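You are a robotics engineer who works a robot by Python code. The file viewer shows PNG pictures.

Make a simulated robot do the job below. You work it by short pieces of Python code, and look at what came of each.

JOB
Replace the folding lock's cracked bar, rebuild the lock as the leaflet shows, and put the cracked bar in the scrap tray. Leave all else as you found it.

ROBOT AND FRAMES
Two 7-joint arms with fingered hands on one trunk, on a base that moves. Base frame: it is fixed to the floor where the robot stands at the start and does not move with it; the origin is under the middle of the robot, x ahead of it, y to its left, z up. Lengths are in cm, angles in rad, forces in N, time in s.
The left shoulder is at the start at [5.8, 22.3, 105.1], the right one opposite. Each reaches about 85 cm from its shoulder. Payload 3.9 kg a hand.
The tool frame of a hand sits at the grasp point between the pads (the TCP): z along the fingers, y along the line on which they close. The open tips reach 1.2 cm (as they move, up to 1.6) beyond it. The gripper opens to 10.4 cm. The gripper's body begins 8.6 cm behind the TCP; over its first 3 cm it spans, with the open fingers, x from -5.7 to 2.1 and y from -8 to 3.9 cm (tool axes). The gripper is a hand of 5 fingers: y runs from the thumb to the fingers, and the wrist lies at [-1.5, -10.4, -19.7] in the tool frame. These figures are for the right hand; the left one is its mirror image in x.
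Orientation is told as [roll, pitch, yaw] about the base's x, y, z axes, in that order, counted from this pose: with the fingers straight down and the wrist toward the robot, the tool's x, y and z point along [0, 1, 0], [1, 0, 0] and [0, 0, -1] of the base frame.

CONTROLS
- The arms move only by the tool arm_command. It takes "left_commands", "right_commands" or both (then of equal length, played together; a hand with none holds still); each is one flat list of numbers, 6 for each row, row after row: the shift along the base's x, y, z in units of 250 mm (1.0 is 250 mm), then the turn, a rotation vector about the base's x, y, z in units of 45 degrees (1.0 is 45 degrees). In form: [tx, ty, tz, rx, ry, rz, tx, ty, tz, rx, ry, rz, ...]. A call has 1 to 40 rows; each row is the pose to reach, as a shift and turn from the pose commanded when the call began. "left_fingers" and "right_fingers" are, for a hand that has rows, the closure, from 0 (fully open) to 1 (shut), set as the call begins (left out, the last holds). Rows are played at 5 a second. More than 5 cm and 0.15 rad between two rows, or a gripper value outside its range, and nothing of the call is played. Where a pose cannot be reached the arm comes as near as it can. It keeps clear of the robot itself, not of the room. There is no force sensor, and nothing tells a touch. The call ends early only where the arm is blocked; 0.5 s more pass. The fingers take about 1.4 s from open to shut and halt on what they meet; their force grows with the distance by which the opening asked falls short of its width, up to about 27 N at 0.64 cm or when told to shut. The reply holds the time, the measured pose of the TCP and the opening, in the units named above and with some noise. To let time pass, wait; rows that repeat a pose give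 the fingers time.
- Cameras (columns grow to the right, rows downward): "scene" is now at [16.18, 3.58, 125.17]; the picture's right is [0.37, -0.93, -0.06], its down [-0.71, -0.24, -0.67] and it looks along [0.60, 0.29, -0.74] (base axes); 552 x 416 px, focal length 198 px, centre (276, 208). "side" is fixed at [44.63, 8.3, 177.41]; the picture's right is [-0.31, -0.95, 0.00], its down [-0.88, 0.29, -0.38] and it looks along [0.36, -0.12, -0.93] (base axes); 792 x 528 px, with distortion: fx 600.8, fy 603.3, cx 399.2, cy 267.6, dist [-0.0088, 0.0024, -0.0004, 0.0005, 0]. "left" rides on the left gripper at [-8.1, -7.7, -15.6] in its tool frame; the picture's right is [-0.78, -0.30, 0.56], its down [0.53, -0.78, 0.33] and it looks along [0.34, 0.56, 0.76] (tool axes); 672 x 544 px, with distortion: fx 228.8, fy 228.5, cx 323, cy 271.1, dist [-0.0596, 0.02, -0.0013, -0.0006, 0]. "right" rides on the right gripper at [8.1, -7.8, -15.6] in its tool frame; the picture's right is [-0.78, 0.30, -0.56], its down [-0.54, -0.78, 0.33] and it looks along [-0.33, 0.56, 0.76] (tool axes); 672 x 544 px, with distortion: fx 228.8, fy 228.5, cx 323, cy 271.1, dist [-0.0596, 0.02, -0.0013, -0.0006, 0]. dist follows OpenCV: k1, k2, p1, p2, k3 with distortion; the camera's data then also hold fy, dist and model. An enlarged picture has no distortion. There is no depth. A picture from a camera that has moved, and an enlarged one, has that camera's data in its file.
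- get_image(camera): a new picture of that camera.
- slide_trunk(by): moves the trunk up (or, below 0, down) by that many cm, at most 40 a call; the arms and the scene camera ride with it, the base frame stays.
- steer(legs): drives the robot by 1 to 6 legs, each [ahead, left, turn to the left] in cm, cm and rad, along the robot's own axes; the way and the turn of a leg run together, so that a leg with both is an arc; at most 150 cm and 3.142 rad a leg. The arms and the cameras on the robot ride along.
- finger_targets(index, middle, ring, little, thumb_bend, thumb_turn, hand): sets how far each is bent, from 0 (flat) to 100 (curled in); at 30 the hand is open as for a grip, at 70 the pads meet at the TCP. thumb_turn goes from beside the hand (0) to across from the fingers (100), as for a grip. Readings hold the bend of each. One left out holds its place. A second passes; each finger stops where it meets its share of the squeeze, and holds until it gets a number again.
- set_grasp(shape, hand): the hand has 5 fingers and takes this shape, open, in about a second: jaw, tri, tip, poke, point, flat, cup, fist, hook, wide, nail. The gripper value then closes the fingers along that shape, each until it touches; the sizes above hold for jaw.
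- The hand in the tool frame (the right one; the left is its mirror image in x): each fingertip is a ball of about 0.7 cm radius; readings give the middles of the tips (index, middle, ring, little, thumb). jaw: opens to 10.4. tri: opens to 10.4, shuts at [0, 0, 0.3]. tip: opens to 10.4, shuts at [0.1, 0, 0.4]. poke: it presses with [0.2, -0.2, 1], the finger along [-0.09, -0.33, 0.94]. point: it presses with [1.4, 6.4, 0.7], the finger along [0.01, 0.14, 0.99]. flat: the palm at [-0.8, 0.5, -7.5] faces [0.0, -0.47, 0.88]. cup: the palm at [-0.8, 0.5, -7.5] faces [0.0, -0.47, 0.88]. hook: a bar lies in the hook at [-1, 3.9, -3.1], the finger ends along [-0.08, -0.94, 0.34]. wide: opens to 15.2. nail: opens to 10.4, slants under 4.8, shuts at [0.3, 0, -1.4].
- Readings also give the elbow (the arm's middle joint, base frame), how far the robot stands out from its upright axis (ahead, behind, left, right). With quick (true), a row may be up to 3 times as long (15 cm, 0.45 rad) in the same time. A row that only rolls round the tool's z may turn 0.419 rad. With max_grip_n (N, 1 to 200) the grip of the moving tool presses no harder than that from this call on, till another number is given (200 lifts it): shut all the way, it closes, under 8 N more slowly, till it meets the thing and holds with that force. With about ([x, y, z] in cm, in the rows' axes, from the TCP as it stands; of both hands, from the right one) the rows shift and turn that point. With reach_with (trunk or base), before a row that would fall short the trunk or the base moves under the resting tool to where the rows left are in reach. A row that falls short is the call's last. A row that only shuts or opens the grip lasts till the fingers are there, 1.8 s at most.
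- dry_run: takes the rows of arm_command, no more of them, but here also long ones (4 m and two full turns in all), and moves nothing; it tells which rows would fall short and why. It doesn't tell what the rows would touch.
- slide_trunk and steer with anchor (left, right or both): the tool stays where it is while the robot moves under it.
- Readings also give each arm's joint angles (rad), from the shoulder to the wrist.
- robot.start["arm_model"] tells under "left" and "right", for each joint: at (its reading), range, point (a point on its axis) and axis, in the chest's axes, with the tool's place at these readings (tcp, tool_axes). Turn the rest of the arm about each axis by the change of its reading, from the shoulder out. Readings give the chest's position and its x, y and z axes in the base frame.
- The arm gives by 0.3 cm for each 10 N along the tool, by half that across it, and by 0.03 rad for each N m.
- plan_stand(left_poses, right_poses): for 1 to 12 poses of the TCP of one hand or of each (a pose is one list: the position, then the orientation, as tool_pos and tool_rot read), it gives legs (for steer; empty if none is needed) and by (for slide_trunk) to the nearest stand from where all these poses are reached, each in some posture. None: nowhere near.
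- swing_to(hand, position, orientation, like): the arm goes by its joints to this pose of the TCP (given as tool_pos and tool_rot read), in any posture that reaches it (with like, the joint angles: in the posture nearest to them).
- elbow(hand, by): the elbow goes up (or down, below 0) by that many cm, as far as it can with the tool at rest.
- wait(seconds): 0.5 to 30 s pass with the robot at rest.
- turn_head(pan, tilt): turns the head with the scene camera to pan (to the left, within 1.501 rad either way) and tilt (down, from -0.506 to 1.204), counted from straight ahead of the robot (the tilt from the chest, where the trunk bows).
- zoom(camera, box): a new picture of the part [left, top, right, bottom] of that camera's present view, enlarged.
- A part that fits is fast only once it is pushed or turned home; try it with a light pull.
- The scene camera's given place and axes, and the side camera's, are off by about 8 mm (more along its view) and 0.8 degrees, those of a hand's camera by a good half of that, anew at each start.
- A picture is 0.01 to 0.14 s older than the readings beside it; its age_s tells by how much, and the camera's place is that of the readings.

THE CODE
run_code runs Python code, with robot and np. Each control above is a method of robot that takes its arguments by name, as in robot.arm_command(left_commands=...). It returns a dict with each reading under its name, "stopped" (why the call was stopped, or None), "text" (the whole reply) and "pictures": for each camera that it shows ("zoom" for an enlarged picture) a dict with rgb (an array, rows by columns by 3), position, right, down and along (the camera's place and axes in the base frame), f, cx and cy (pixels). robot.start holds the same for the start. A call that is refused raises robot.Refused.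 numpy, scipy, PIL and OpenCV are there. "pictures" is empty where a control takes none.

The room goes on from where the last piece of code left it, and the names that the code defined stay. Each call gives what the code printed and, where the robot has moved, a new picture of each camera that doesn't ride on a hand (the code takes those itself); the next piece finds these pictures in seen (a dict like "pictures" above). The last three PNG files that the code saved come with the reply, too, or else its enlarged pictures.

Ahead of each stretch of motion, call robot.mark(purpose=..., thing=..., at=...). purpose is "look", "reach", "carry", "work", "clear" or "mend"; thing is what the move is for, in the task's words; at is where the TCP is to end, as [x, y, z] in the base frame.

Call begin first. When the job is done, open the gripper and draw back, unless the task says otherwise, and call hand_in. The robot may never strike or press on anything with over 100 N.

Request:
begin()

```text
The code runs in /workdir/runs/start0.
t: 0.0
left_tool_pos: [44.14, 26.26, 94.67]
left_tool_rot: [-0.003, 0.0, 0.0]
left_grip_width: 10.35
left_shape: jaw
left_bend: [30.0, 30.0, 30.0, 30.0, 30.0, 97.0]
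left_fingertips: [[-0.65, 5.82, 0.32], [1.14, 5.9, 0.46], [2.82, 5.96, 0.0], [4.33, 5.67, -1.91], [0.04, -5.95, 0.25]]
left_joint angles: [1.087, 0.899, -0.368, 2.286, 1.045, -1.96, 0.831]
left_elbow: [23.41, 47.48, 93.82]
right_tool_pos: [44.44, -13.47, 95.3]
right_tool_rot: [0.002, 0.002, -0.001]
right_grip_width: 10.36
right_shape: jaw
right_bend: [30.0, 30.0, 30.0, 30.0, 30.0, 97.0]
right_fingertips: [[0.6, 5.85, 0.29], [-1.1, 5.98, 0.42], [-2.78, 5.87, -0.07], [-4.29, 5.76, -1.98], [0.05, -5.89, 0.29]]
right_joint angles: [1.557, 0.691, -0.977, 2.255, -2.068, 1.929, -1.861]
right_elbow: [31.87, -42.02, 101.23]
trunk travel left (down, up): [-17.5, 21.6]
robot x, y, heading: [-0.11, -0.14, 0.001]
stands out: [52.1, 42.4, 55.5, 49.5]
chest position: [1.98, 0.01, 105.58]
chest axes: [[0.9858, -0.0001, -0.1681], [0.0, 1.0, -0.0005], [0.1681, 0.0005, 0.9858]]
head pan, tilt: [0.384, 0.682]
at 0 s; pictures: scene, side
```

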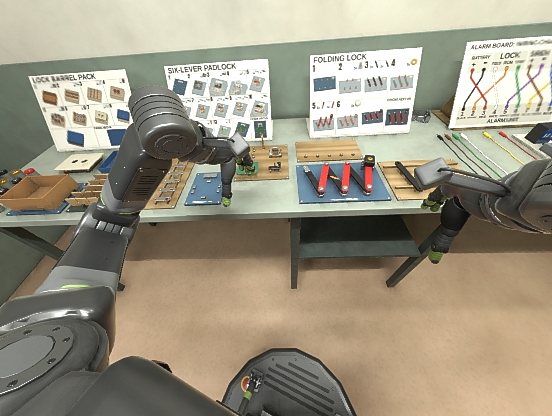

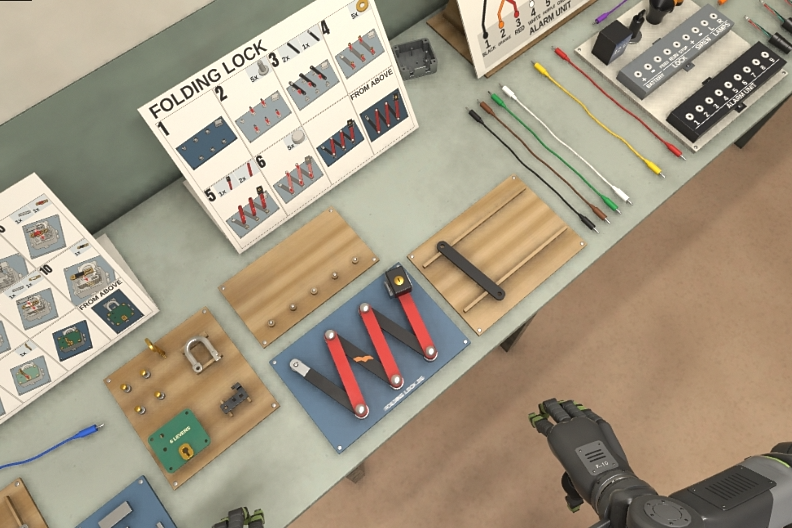

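```python
from PIL import Image
import cv2
print(robot.start.keys())
def sv(name, rgb): Image.fromarray(np.asarray(rgb).astype(np.uint8)).save(name)
r=robot.zoom(camera="side", box=[130,0,430,260]); p=r['pictures']['zoom']; print(p['rgb'].shape, {k:v for k,v in p.items() if k!='rgb'}); sv('a.png',p['rgb'])
r=robot.zoom(camera="side", box=[260,250,480,460]); p=r['pictures']['zoom']; sv('b.png',p['rgb'])
r=robot.zoom(camera="scene", box=[295,40,435,145]); p=r['pictures']['zoom']; sv('c.png',p['rgb'])
```

```text
dict_keys(['stopped', 'text', 't', 'left_tool_pos', 'left_tool_rot', 'left_grip_width', 'left_shape', 'left_bend', 'left_fingertips', 'left_joint angles', 'left_elbow', 'right_tool_pos', 'right_tool_rot', 'right_grip_width', 'right_shape', 'right_bend', 'right_fingertips', 'right_joint angles', 'right_elbow', 'trunk travel left (down, up)', 'robot x, y, heading', 'stands out', 'chest position', 'chest axes', 'head pan, tilt', 'pictures', 'arm_model'])
(524, 792, 3) {'position': array([ 44.63,   8.3 , 177.41]), 'right': array([-0.3081, -0.9514,  0.    ]), 'down': array([-0.8818,  0.2856, -0.3754]), 'along': array([ 0.3571, -0.1156, -0.9269]), 'f': 1211.4, 'cx': 637.2, 'cy': 538.8, 'age_s': 0.039}
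at 0 s; pictures: a.png, b.png, c.png
```

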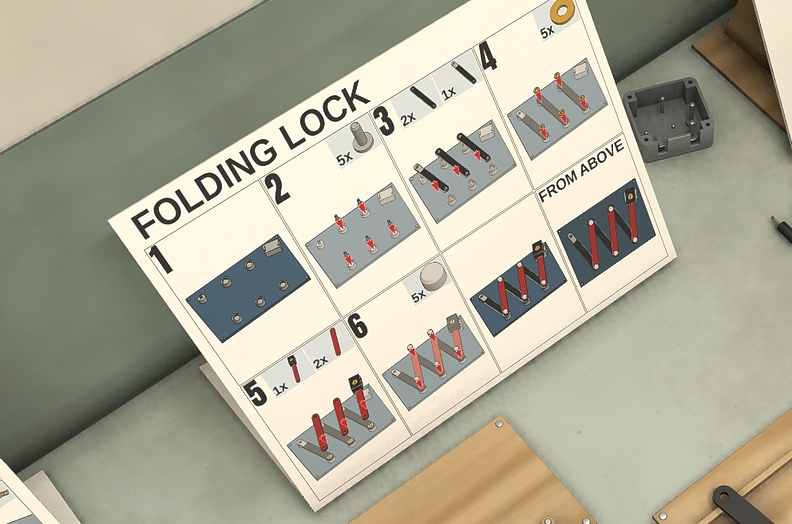

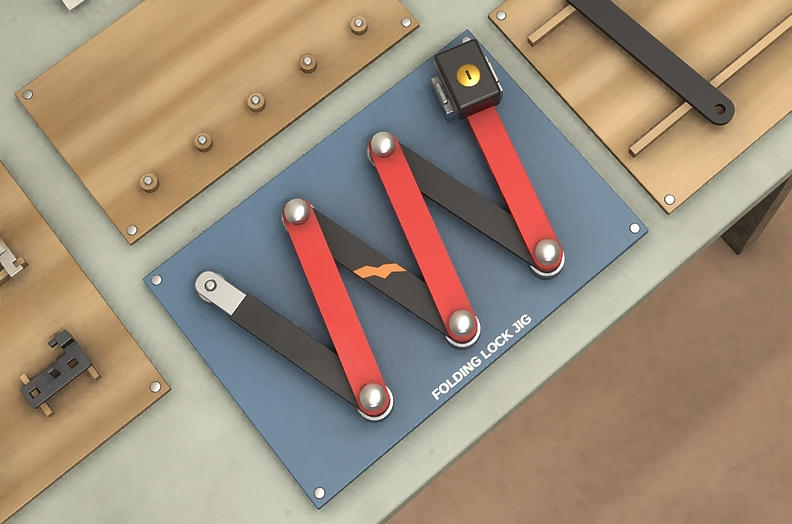

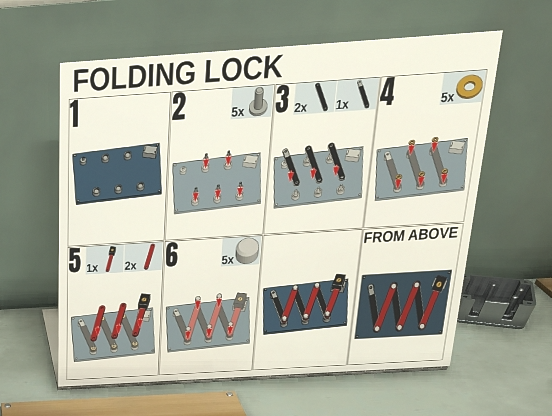

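```python
def zm(cam,box,name):
    r=robot.zoom(camera=cam, box=box); p=r['pictures']['zoom']; sv(name,p['rgb']); return p
zm("side",[170,50,300,180],'a.png')
zm("side",[270,0,402,110],'b.png')
zm("side",[200,120,340,250],'c.png');
```

```text
at 0 s; pictures: a.png, b.png, c.png
```

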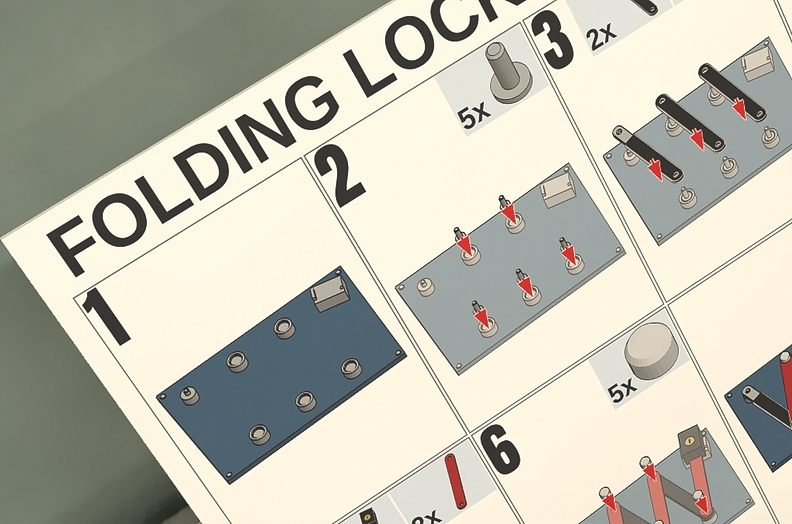

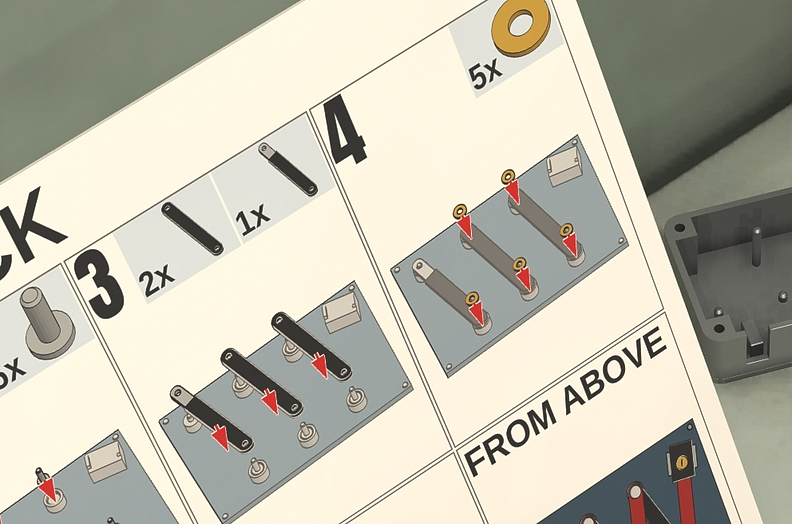

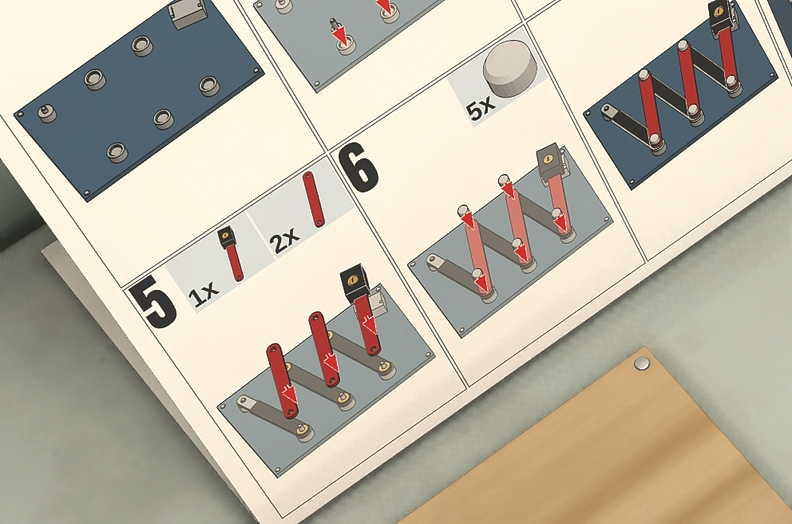

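```python
zm("side",[400,170,600,340],'a.png')
zm("side",[210,200,400,350],'b.png')
zm("scene",[285,135,405,210],'c.png');
```

```text
at 0 s; pictures: a.png, b.png, c.png
```

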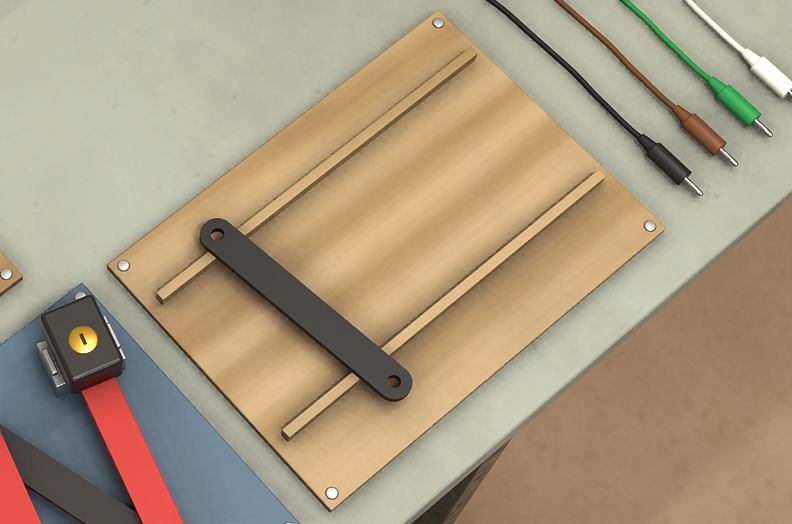

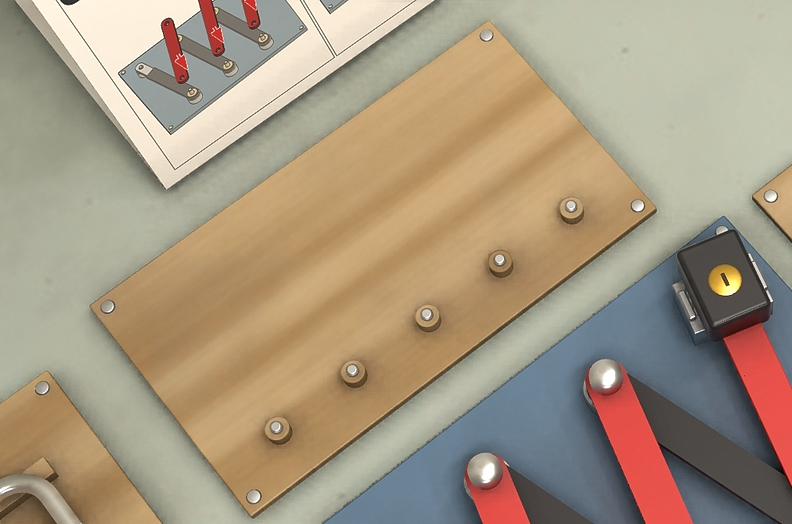

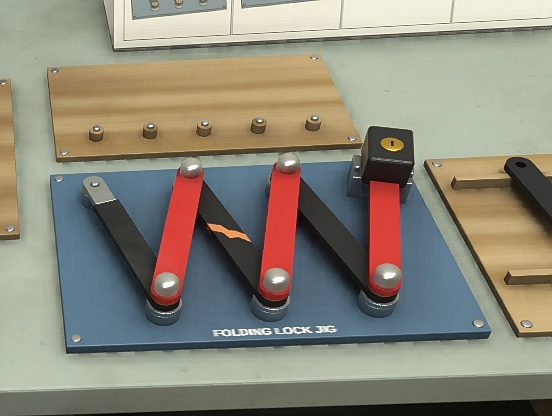

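```python
zm("scene",[0,120,150,230],'a.png')
zm("scene",[400,90,552,205],'b.png')
zm("side",[370,20,470,90],'c.png');
```

```text
at 0 s; pictures: a.png, b.png, c.png
```

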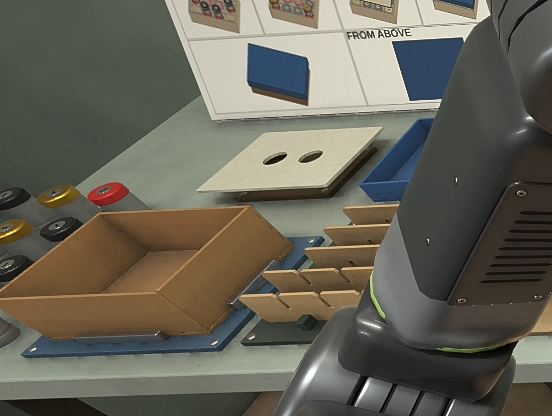

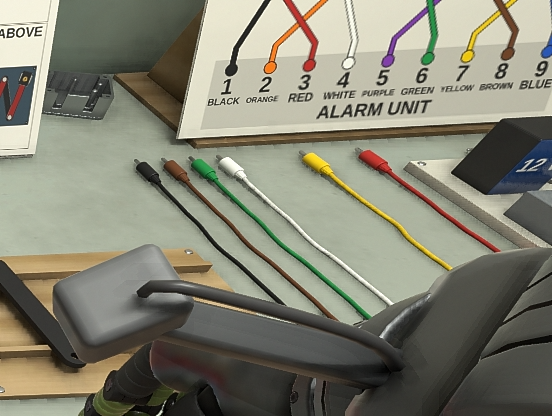

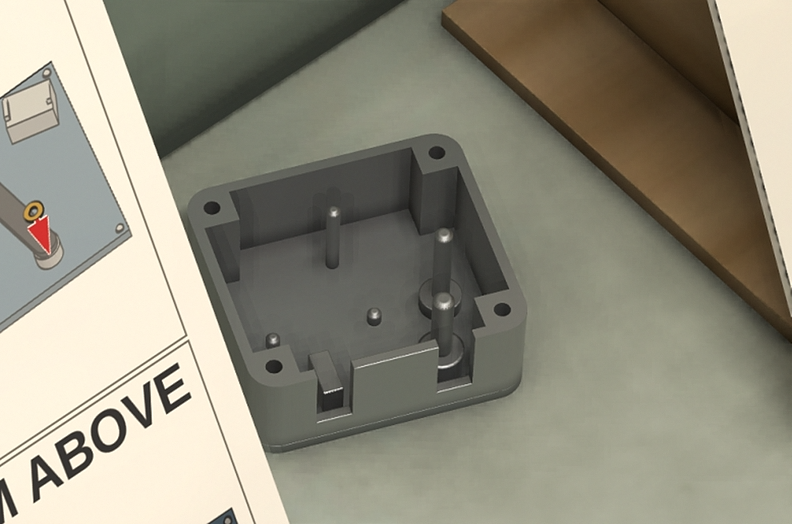

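```python
def gi(cam,name=None):
    r=robot.get_image(camera=cam); p=r['pictures'][cam]
    if name: sv(name,p['rgb'])
    return p
p=gi('left','a.png'); print({k:v for k,v in p.items() if k!='rgb'})
p=gi('right','b.png'); print({k:v for k,v in p.items() if k!='rgb'})
p=zm("scene",[90,120,300,230],'c.png');
print(robot.start['arm_model'])
```

```text
{'position': array([ 36.3 ,  18.06, 110.32]), 'right': array([-0.296 , -0.7764, -0.5563]), 'down': array([-0.7779,  0.5339, -0.3311]), 'along': array([ 0.5541,  0.3348, -0.7621]), 'f': 228.8, 'cx': 323.0, 'cy': 271.1, 'fy': 228.5, 'dist': array([-0.0596,  0.02  , -0.0013, -0.0006,  0.    ]), 'model': 'radial', 'age_s': 0.036}
{'position': array([ 36.66,  -5.26, 110.96]), 'right': array([ 0.2959, -0.7762,  0.5567]), 'down': array([-0.7779, -0.5341, -0.3312]), 'along': array([ 0.5544, -0.335 , -0.7618]), 'f': 228.8, 'cx': 323.0, 'cy': 271.1, 'fy': 228.5, 'dist': array([-0.0596,  0.02  , -0.0013, -0.0006,  0.    ]), 'model': 'radial', 'age_s': 0.037}
{'left': {'at': [1.08769, 0.89919, -0.36739, 2.28673, 1.0458, -1.96053, 0.83043], 'range': [[-1.15192, 2.96706], [-0.40143, 2.56563], [-2.56563, 2.56563], [0.03491, 2.51327], [-2.86234, 2.86234], [-2.00713, 2.00713], [-3.00197, 3.00197]], 'point': [[3.82, 15.3, 0.05], [3.82, 22.25, 0.05], [9.24, 29.94, -2.78], [23.25, 47.45, -7.98], [26.45, 41.73, -0.59], [29.58, 27.69, 14.11], [33.58, 27.7, 10.34]], 'axis': [[0.0001, -1.0, -0.0005], [0.4631, -0.0004, 0.8863], [-0.5515, -0.783, 0.2878], [0.4812, -0.5804, -0.657], [-0.1522, 0.6828, -0.7146], [-0.5059, -0.675, -0.5371], [-0.7276, -0.0006, 0.686]], 'slides': [False, False, False, False, False, False, False], 'tcp': [43.19, 26.2, -3.58], 'tool_axes': [[-0.0008, 1.0, 0.0], [0.9858, 0.0007, 0.1682], [0.1682, 0.0002, -0.9858]]}, 'right':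 {'at': [1.55631, 0.69202, -0.97756, 2.25479, -2.06804, 1.92772, -1.86017], 'range': [[-1.15192, 2.96706], [-0.40143, 2.56563], [-2.56563, 2.56563], [0.03491, 2.51327], [-2.86234, 2.86234], [-2.00713, 2.00713], [-3.00197, 3.00197]], 'point': [[3.82, -15.41, 0.03], [3.82, -22.36, 0.03], [11.39, -28.63, -0.07], [30.12, -41.98, 0.8], [31.3, -33.48, 5.69], [29.84, -15.02, 14.63], [33.84, -15.02, 10.86]], 'axis': [[0.0001, -1.0, -0.0005], [-0.0128, 0.0005, -0.9999], [0.77, -0.638, -0.0102], [-0.346, -0.431, 0.8334], [-0.0711, 0.8977, 0.4347], [-0.6572, 0.2857, -0.6975], [0.7279, 0.0004, -0.6857]], 'slides': [False, False, False, False, False, False, False], 'tcp': [43.46, -13.51, -3.05], 'tool_axes': [[-0.0001, 1.0, 0.0006], [0.9857, 0.0, 0.1687], [0.1687, 0.0006, -0.9857]]}}
at 0 s; pictures: a.png, b.png, c.png
```

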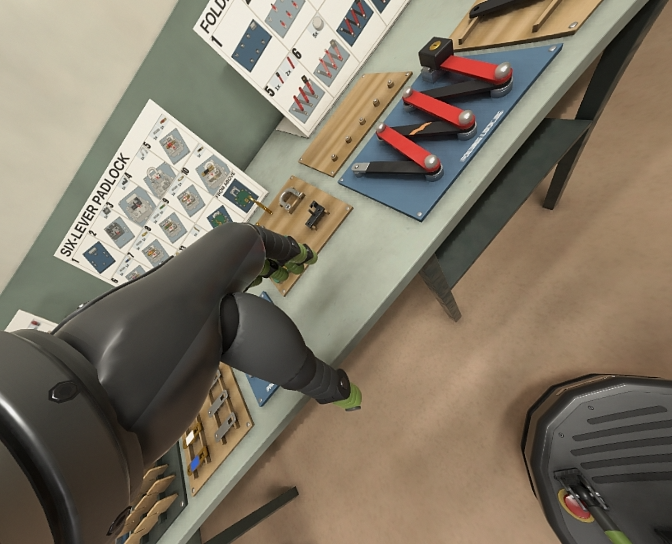

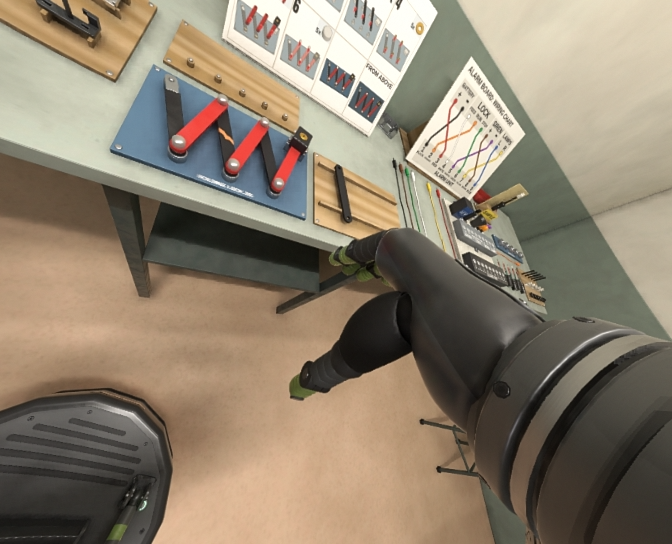

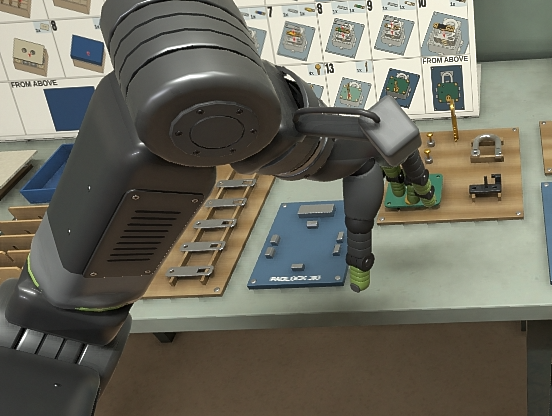

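```python
zm("right",[400,140,580,320],'a.png')
zm("side",[0,300,300,528],'b.png')
zm("right",[130,180,400,330],'c.png');
```

```text
at 0 s; pictures: a.png, b.png, c.png
```

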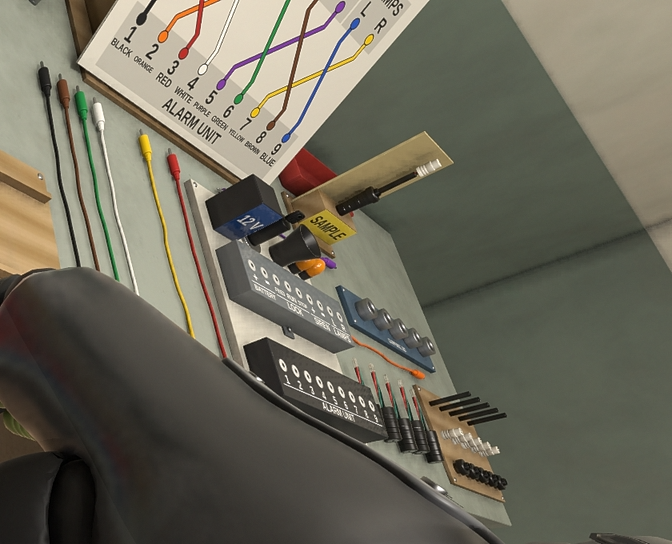

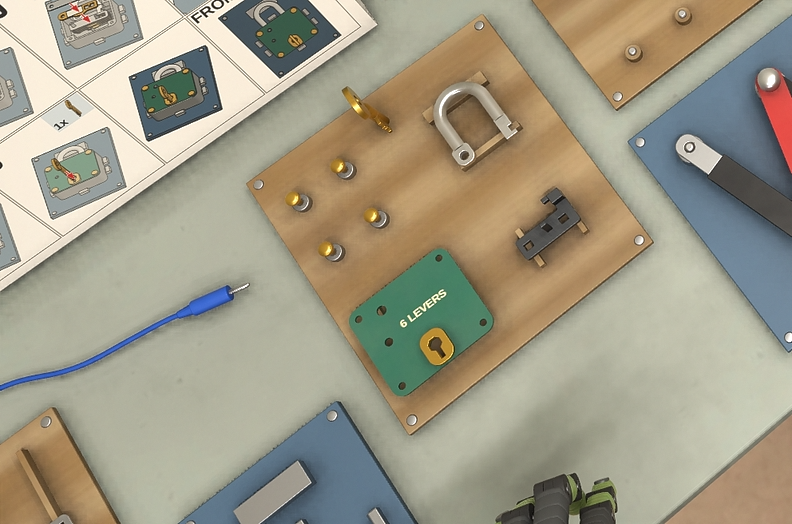

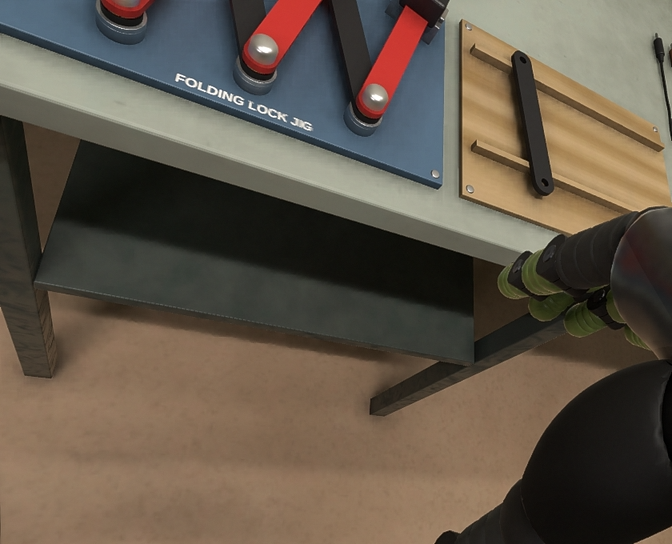

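```python
robot.mark(purpose="look", thing="scrap tray", at=[44.4,-13.5,95.3])
r=robot.turn_head(pan=-0.35, tilt=0.55)
print(r['text'])
zm("right",[455,175,515,225],'a.png');
```

```text
t: 1.5
left_tool_pos: [44.15, 26.28, 94.65]
left_tool_rot: [-0.003, 0.0, 0.0]
left_grip_width: 10.35
left_shape: jaw
left_bend: [30.0, 30.0, 30.0, 30.0, 30.0, 97.0]
left_fingertips: [[-0.65, 5.82, 0.32], [1.14, 5.9, 0.46], [2.82, 5.96, 0.0], [4.33, 5.67, -1.91], [0.04, -5.95, 0.25]]
left_joint angles: [1.087, 0.899, -0.367, 2.286, 1.047, -1.96, 0.831]
left_elbow: [23.41, 47.48, 93.82]
right_tool_pos: [44.44, -13.45, 95.3]
right_tool_rot: [0.0, 0.002, -0.001]
right_grip_width: 10.36
right_shape: jaw
right_bend: [30.0, 30.0, 30.0, 30.0, 30.0, 97.0]
right_fingertips: [[0.6, 5.85, 0.29], [-1.1, 5.98, 0.42], [-2.78, 5.87, -0.07], [-4.29, 5.76, -1.98], [0.05, -5.89, 0.29]]
right_joint angles: [1.557, 0.691, -0.977, 2.253, -2.068, 1.929, -1.861]
right_elbow: [31.87, -42.02, 101.23]
trunk travel left (down, up): [-17.5, 21.6]
robot x, y, heading: [-0.11, -0.14, 0.001]
stands out: [52.1, 42.4, 55.5, 49.5]
chest position: [1.98, 0.0, 105.58]
chest axes: [[0.9858, -0.0001, -0.1681], [0.0, 1.0, -0.0005], [0.1681, 0.0005, 0.9858]]
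head pan, tilt: [-0.351, 0.55]
at 1 s; pictures: scene, side, a.png
```

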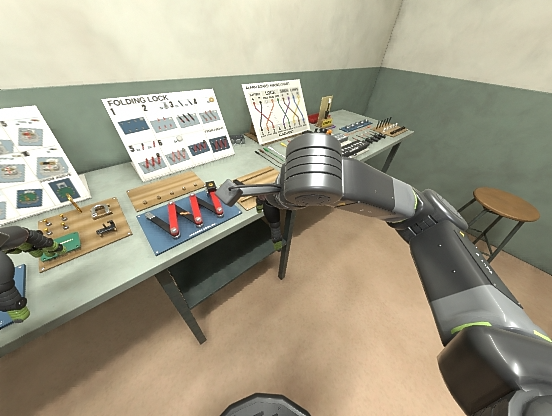

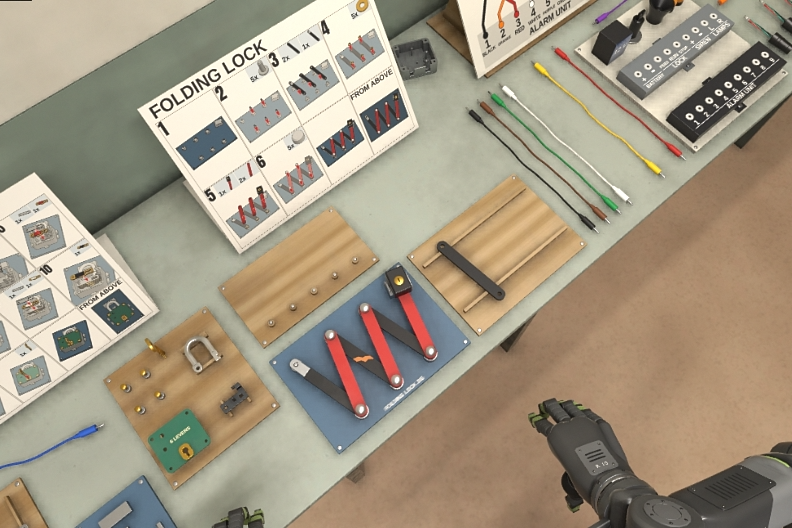

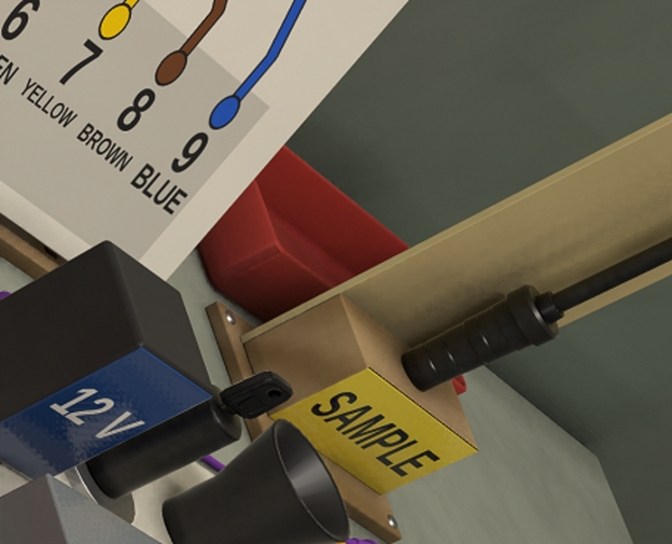

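```python
pa=zm("scene",[285,85,375,150],'a.png');
zm("scene",[330,95,430,165],'b.png');
print({k:v for k,v in pa.items() if k!='rgb'})
```

```text
{'position': array([ 16.96,  -3.33, 126.33]), 'right': array([-0.3388, -0.939 ,  0.0583]), 'down': array([-0.627 ,  0.1792, -0.7582]), 'along': array([ 0.7015, -0.2934, -0.6495]), 'f': 1212.7, 'cx': -55.2, 'cy': 763.1, 'age_s': 0.033}
at 1 s; pictures: a.png, b.png
```

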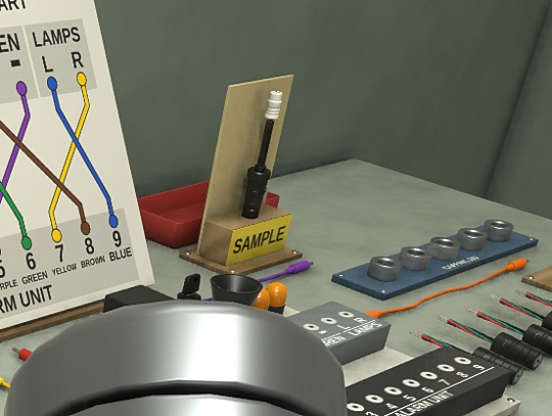

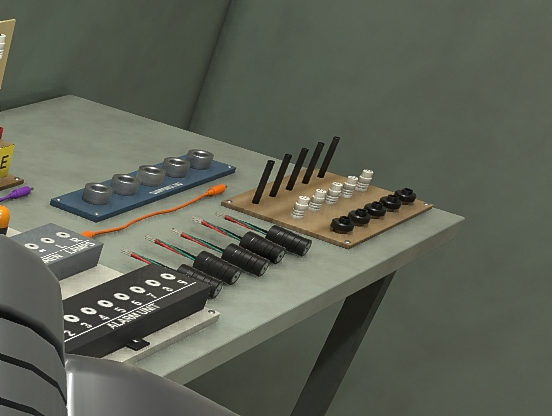

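```python
import pickle, os
from scipy.spatial.transform import Rotation as Rot
from scipy.optimize import least_squares
np.set_printoptions(precision=3, suppress=True, linewidth=160)
def ray(p,u,v):
    fy=p.get('fy',p['f'])
    if 'dist' in p and p['dist'] is not None:
        K=np.array([[p['f'],0,p['cx']],[0,fy,p['cy']],[0,0,1.]])
        x,y=cv2.undistortPoints(np.array([[[u,v]]],float),K,np.array(p['dist'],float))[0,0]
    else:
        x=(u-p['cx'])/p['f']; y=(v-p['cy'])/fy
    d=np.array(p['right'])*x+np.array(p['down'])*y+np.array(p['along'])
    return np.array(p['position'],float), d/np.linalg.norm(d)
def proj(p,X):
    X=np.atleast_2d(X)-np.array(p['position'])
    c=np.stack([X@np.array(p['right']),X@np.array(p['down']),X@np.array(p['along'])],1)
    x=c[:,0]/c[:,2]; y=c[:,1]/c[:,2]
    if 'dist' in p and p['dist'] is not None:
        k1,k2,p1,p2,k3=p['dist']; r2=x*x+y*y; f=1+k1*r2+k2*r2*r2+k3*r2**3
        x,y=x*f+2*p1*x*y+p2*(r2+2*x*x), y*f+p1*(r2+2*y*y)+2*p2*x*y
    return np.stack([x*p['f']+p['cx'], y*p.get('fy',p['f'])+p['cy']],1)
def onz(p,u,v,z):
    o,d=ray(p,u,v); return o+d*(z-o[2])/d[2]
def tri(rays):
    A=np.zeros((3,3)); b=np.zeros(3)
    for o,d in rays:
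        M=np.eye(3)-np.outer(d,d); A+=M; b+=M@o
    X=np.linalg.solve(A,b)
    return X,[float(np.linalg.norm(np.cross(X-o,d))) for o,d in rays]
S0=zm("side",[265,255,475,460],'a.png')
H0=zm("scene",[130,165,260,265],'b.png')
R0=zm("right",[100,55,330,230],'c.png')
L0=zm("left",[330,20,580,230],'d.png')
```

```text
at 1 s; pictures: b.png, c.png, d.png
```

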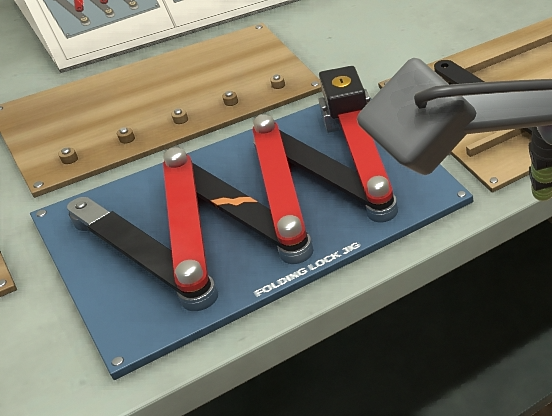

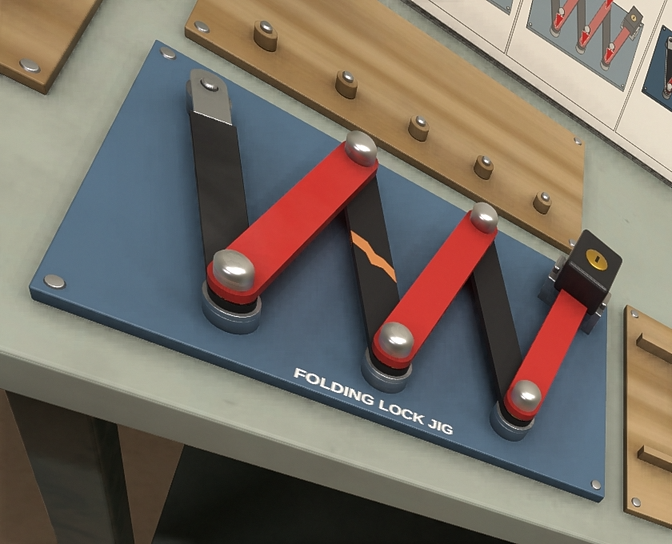

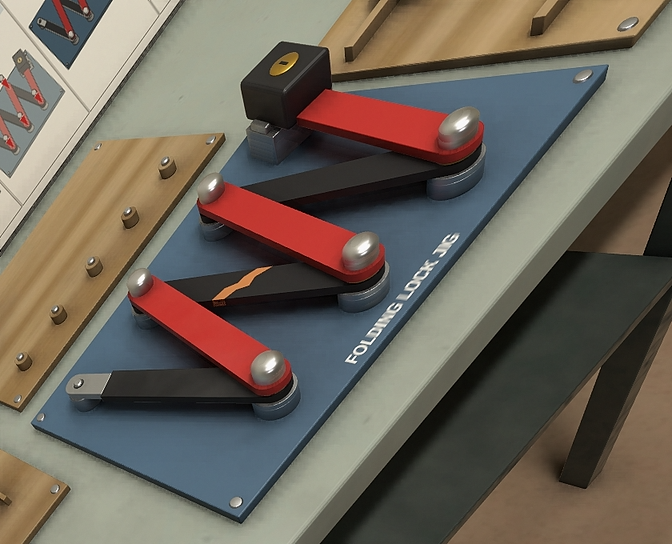

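View /workdir/runs/start0/a.png

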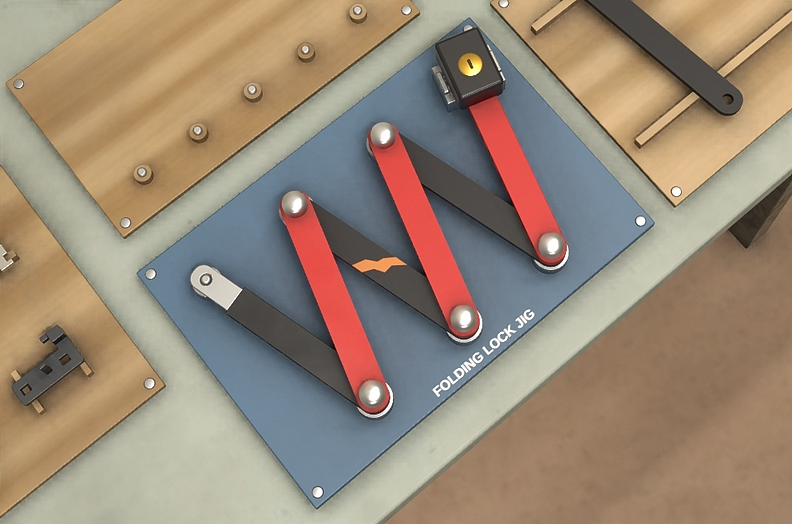

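```python
obs={
 'sNL':{'S':(318,492),'H':(118,360),'R':(55,281),'L':(236,502)},
 'sNR':{'S':(640,221),'H':(462,194),'R':(596,485),'L':(583,76)},
 'sFL':{'S':(150,273),'H':(42,213),'R':(168,52),'L':(40,416)},
 'J0':{'S':(206,279),'H':(81,205),'R':(211,85),'L':(79,383)},
 'c1':{'S':(372,394),'H':(189,271),'R':(233,268),'L':(268,366)},
 'c2':{'S':(294,203),'H':(176,156),'R':(361,147),'L':(139,280)},
 'c3':{'S':(463,318),'H':(290,226),'R':(396,339),'L':(361,249)},
 'c4':{'S':(382,135),'H':(264,123),'R':(484,216),'L':(210,186)},
 'c5':{'S':(551,245),'H':(378,186),'R':(526,393),'L':(460,126)},
 'p1':{'S':(142,173),'H':(67,151),'R':(265,28),'L':(22,357)},
 'p2':{'S':(197,131),'H':(124,131),'R':(347,77),'L':(57,310)},
 'p3':{'S':(252,90),'H':(178,112),'R':(419,122),'L':(93,262)},
 'p4':{'S':(305,50),'H':(229,94),'R':(485,161),'L':(129,212)},
 'p5':{'S':(357,12),'H':(277,77),'R':(543,196),'L':(167,162)},
 'bNL':{'S':(125,223),'H':(39,184),'R':(202,27),'L':(17,399)},
}
cams={'S':S0,'H':H0,'R':R0,'L':L0}
P0={}
for k,o in obs.items():
    X,e=tri([ray(cams[c],*uv) for c,uv in o.items()]); P0[k]=X
    print(k,X,np.round(e,2))
d=P0['sNR']-P0['sNL']; print(np.linalg.norm(d), np.degrees(np.arctan2(d[1],d[0])))
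for a,b in [('J0','c1'),('c1','c2'),('c2','c3'),('c3','c4'),('c4','c5')]:
    d=P0[b]-P0[a]; print(a,b,np.linalg.norm(d[:2]), np.degrees(np.arctan2(d[1],d[0])))
```

```text
sNL [56.408 13.641 81.412] [0.68 1.05 0.26 0.38]
sNR [ 65.662 -10.516  82.006] [0.67 0.7  0.22 0.3 ]
sFL [72.612 20.126 81.447] [0.72 1.1  0.39 0.33]
J0 [70.671 16.676 83.111] [0.72 1.01 0.34 0.25]
c1 [60.4    8.808 84.31 ] [0.7  0.89 0.26 0.19]
c2 [73.206 10.08  84.373] [0.73 0.96 0.37 0.13]
c3 [62.918  2.228 84.443] [0.71 0.79 0.26 0.16]
c4 [75.652  3.542 84.522] [0.73 0.88 0.34 0.05]
c5 [65.376 -4.259 84.664] [0.66 0.69 0.19 0.25]
p1 [78.906 18.933 82.169] [0.76 1.16 0.43 0.26]
p2 [80.523 14.842 82.212] [0.76 1.07 0.38 0.19]
p3 [82.091 10.724 82.25 ] [0.72 1.04 0.4  0.16]
p4 [83.666  6.616 82.361] [0.74 1.01 0.37 0.14]
p5 [85.128  2.54  82.478] [0.75 1.05 0.35 0.18]
bNL [76.374 20.912 81.253] [0.74 1.18 0.42 0.39]
25.87559983248949 -69.03970245045355
J0 c1 12.938745540783158 -142.54567332956296
c1 c2 12.868894030730193 5.67150359915544
c2 c3 12.942189004801808 -142.6483463164323
c3 c4 12.802152446207202 5.891681920840498
c4 c5 12.901808279888145 -142.79593210917463
at 1 s; pictures: none, as the robot has not moved
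```

```python
def zat(cam,X,half,name,full=None):
    full=full or gi(cam)
    u,v=proj(full,X)[0]
    H,W=full['rgb'].shape[:2]
    hw=half; hh=half*H/W
    u=min(max(u,hw),W-hw); v=min(max(v,hh),H-hh)
    return zm(cam,[float(u-hw),float(v-hh),float(u+hw),float(v+hh)],name)
A=zat('right',P0['c1']-[0,0,1],30,'a.png')
B=zat('left',P0['c1']-[0,0,1],30,'b.png')
C=zat('right',(P0['p1']+P0['J0'])/2,35,'c.png')
for p in (A,B,C): print(p['f'],p['position'])
```

```text
2383.8 [ 36.68  -5.24 110.96]
2403.5 [ 36.33  18.08 110.31]
2064.6 [ 36.68  -5.24 110.96]
at 1 s; pictures: a.png, b.png, c.png
```

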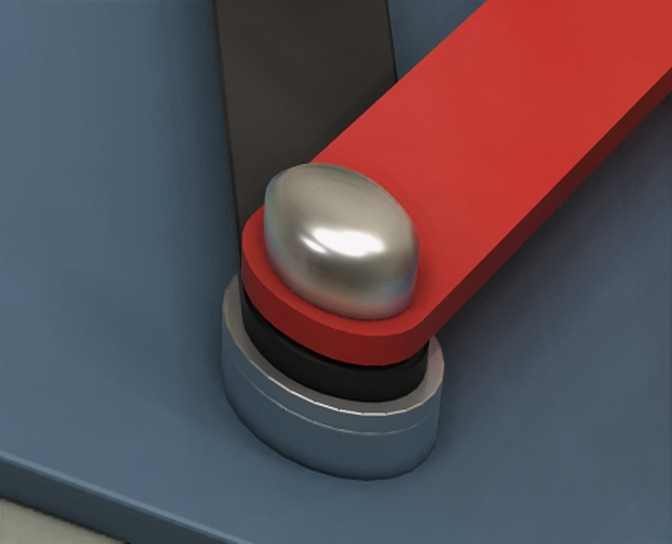

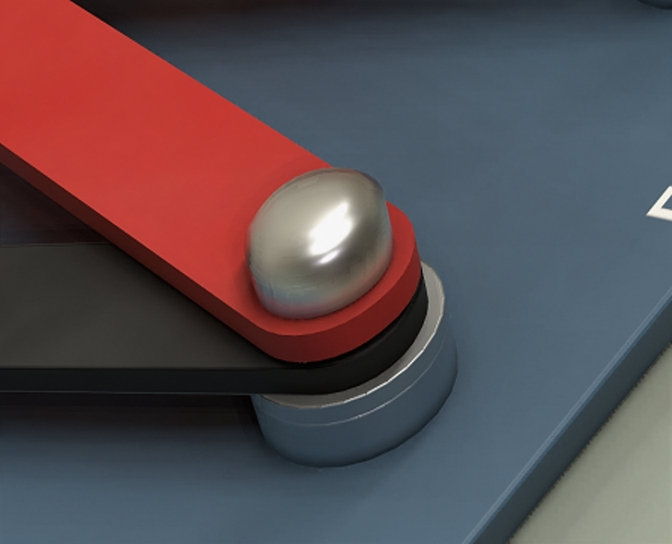

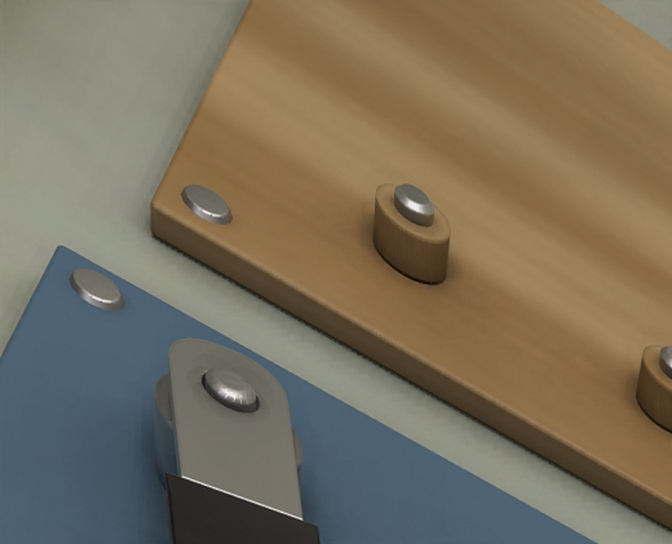

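```python
T1=zm("scene",[303,108,339,135],'a.png')
T2=zm("right",[466,183,506,215],'b.png')
Hfull=gi('scene'); im=cv2.resize(Hfull['rgb'],None,fx=2,fy=2,interpolation=cv2.INTER_CUBIC); sv('c.png',im)
Rfull=gi('right'); Lfull=gi('left'); Sfull=gi('side')
```

```text
at 1 s; pictures: a.png, b.png, c.png
```

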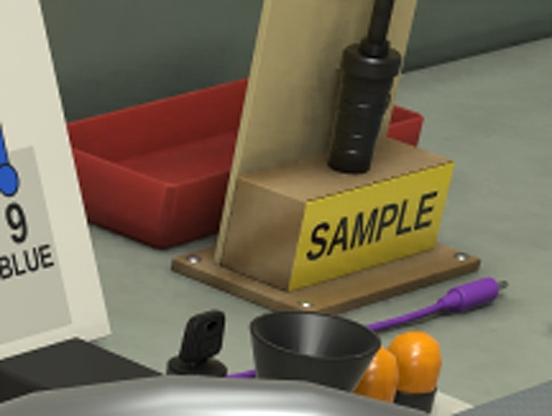

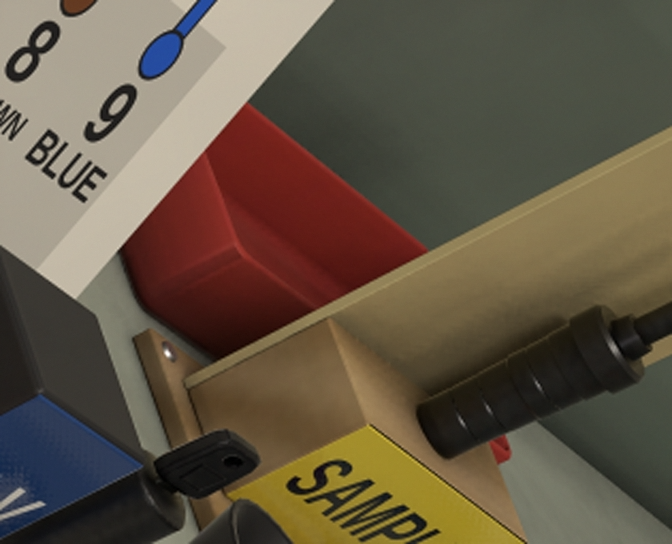

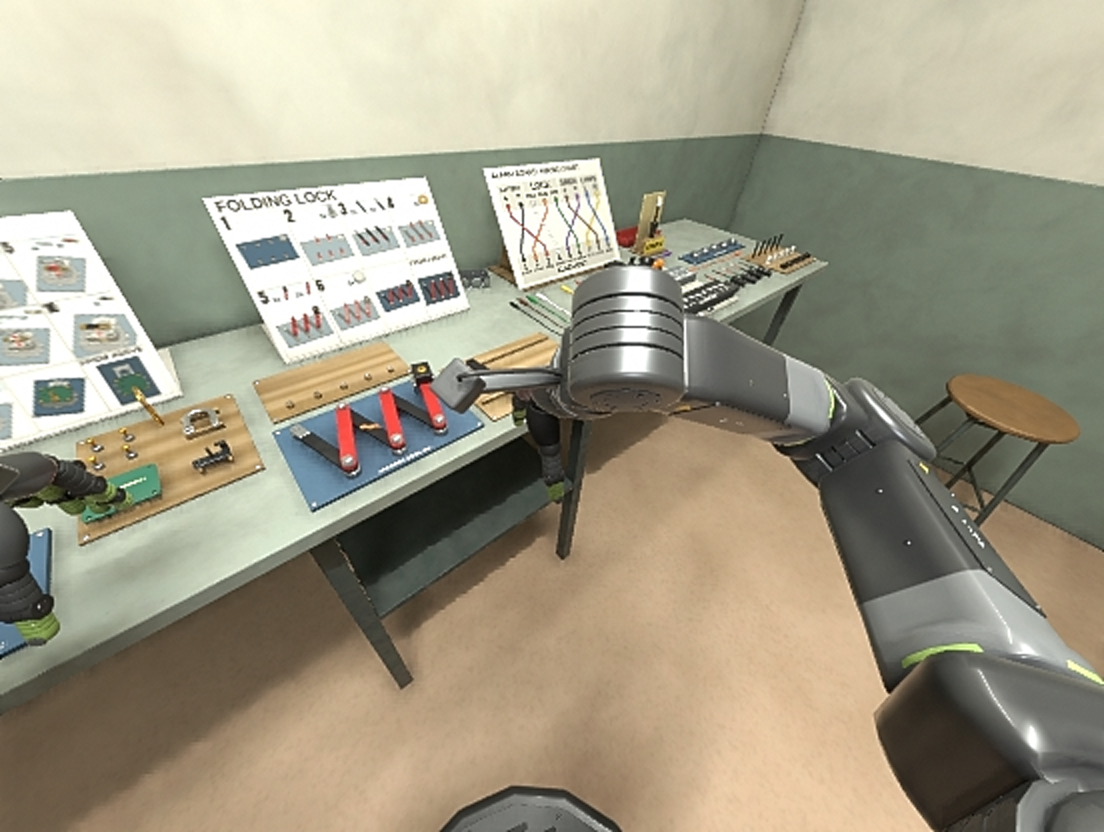

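```python
th=np.radians(21.0)
U=np.array([np.cos(th),np.sin(th),0]); V=np.array([-np.sin(th),np.cos(th),0])
def uv(X): X=np.array(X); return np.array([X@U,X@V,X[2]])
for k in P0: print(k,uv(P0[k]))
print('tray corner top',tri([ray(T1,165,186),ray(T2,238,243)]))
print('tray corner bottom',uv(onz(T1,160,247,80.6)))
print('sample base corner',uv(onz(T1,172,266,81.2)),uv(onz(T1,305,315,81.2)),uv(onz(T1,480,260,81.2)))
print('chart corner',uv(onz(T1,110,333,81.5)))
for z in (84,84.5,85): print(z,uv(onz(T1,165,186,z)),uv(onz(T1,422,114,z)),uv(onz(T1,68,124,z)),uv(onz(T1,247,79,z)))
print('leg1',uv(onz(Hfull,404/2,686/2,0)),'leg2',uv(onz(Hfull,563/2,558/2,0)))
print('bench edge',uv(onz(Hfull,300/2,537/2,80.6)),uv(onz(Hfull,827/2,261/2,80.6)),uv(onz(Hfull,684/2,220/2,80.6)),uv(onz(Sfull,500,332,80.6)))
St=robot.start['pictures']['scene']
for z in (15,25,35): print('base front',z,onz(Hfull,530/2,787/2,z),onz(St,280,348,z), onz(Rfull,150,400,z))
print('stool',uv(onz(Hfull,1010/2,405/2,60)),uv(onz(Hfull,980/2,522/2,0)))
```

```text
sNL [57.55  -7.48  81.412]
sNR [ 57.532 -33.349  82.006]
sFL [75.002 -7.232 81.447]
J0 [71.953 -9.758 83.111]
c1 [ 59.545 -13.422  84.31 ]
c2 [ 71.956 -16.824  84.373]
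c3 [ 59.537 -20.468  84.443]
c4 [ 71.897 -23.805  84.522]
c5 [ 59.507 -27.405  84.664]
p1 [ 80.45  -10.602  82.169]
p2 [ 80.493 -15.     82.212]
p3 [ 80.482 -19.407  82.25 ]
p4 [ 80.48  -23.807  82.361]
p5 [ 80.384 -28.136  82.478]
bNL [78.795 -7.847 81.253]
tray corner top (array([152.887, -85.371,  81.586]), [0.03855880039116882, 0.03855880039117405])
tray corner bottom [ 108.174 -129.777   80.6  ]
sample base corner [ 104.825 -126.594   81.2  ] [  97.125 -126.808   81.2  ] [  97.565 -140.523   81.2  ]
chart corner [  99.725 -116.451   81.5  ]
84 [ 106.955 -127.783   84.   ] [ 108.032 -148.719   84.   ] [ 115.977 -131.032   84.   ] [ 116.655 -145.414   84.   ]
84.5 [ 105.864 -126.382   84.5  ] [ 106.929 -147.071   84.5  ] [ 114.78  -129.593   84.5  ] [ 115.45  -143.805   84.5  ]
85 [ 104.774 -124.982   85.   ] [ 105.826 -145.423   85.   ] [ 113.583 -128.153   85.   ] [ 114.245 -142.196   85.   ]
leg1 [61.201 -6.526  0.   ] leg2 [ 61.929 -64.863   0.   ]
bench edge [54.778 -5.405 80.6  ] [  58.653 -185.842   80.6  ] [ 120.809 -184.003   80.6  ] [ 55.602 -38.699  80.6  ]
base front 15 [27.736 -9.289 15.   ] [26.195 13.009 15.   ] [27.213 -7.956 15.   ]
base front 25 [26.768 -8.753 25.   ] [25.286 12.153 25.   ] [28.199 -7.673 25.   ]
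base front 35 [25.8   -8.218 35.   ] [24.377 11.297 35.   ] [29.186 -7.39  35.   ]
stool [  -8.054 -176.053   60.   ] [ -32.806 -207.196   -0.   ]
at 1 s; pictures: none, as the robot has not moved
```

```python
robot.mark(purpose="look", thing="scrap tray", at=[44.4,-13.5,95.3])
r=robot.turn_head(pan=1.2, tilt=0.5)
Hl=gi('scene'); sv('a.png',cv2.resize(Hl['rgb'],None,fx=2,fy=2,interpolation=cv2.INTER_CUBIC))
```

```text
at 4 s; pictures: scene, side, a.png
```

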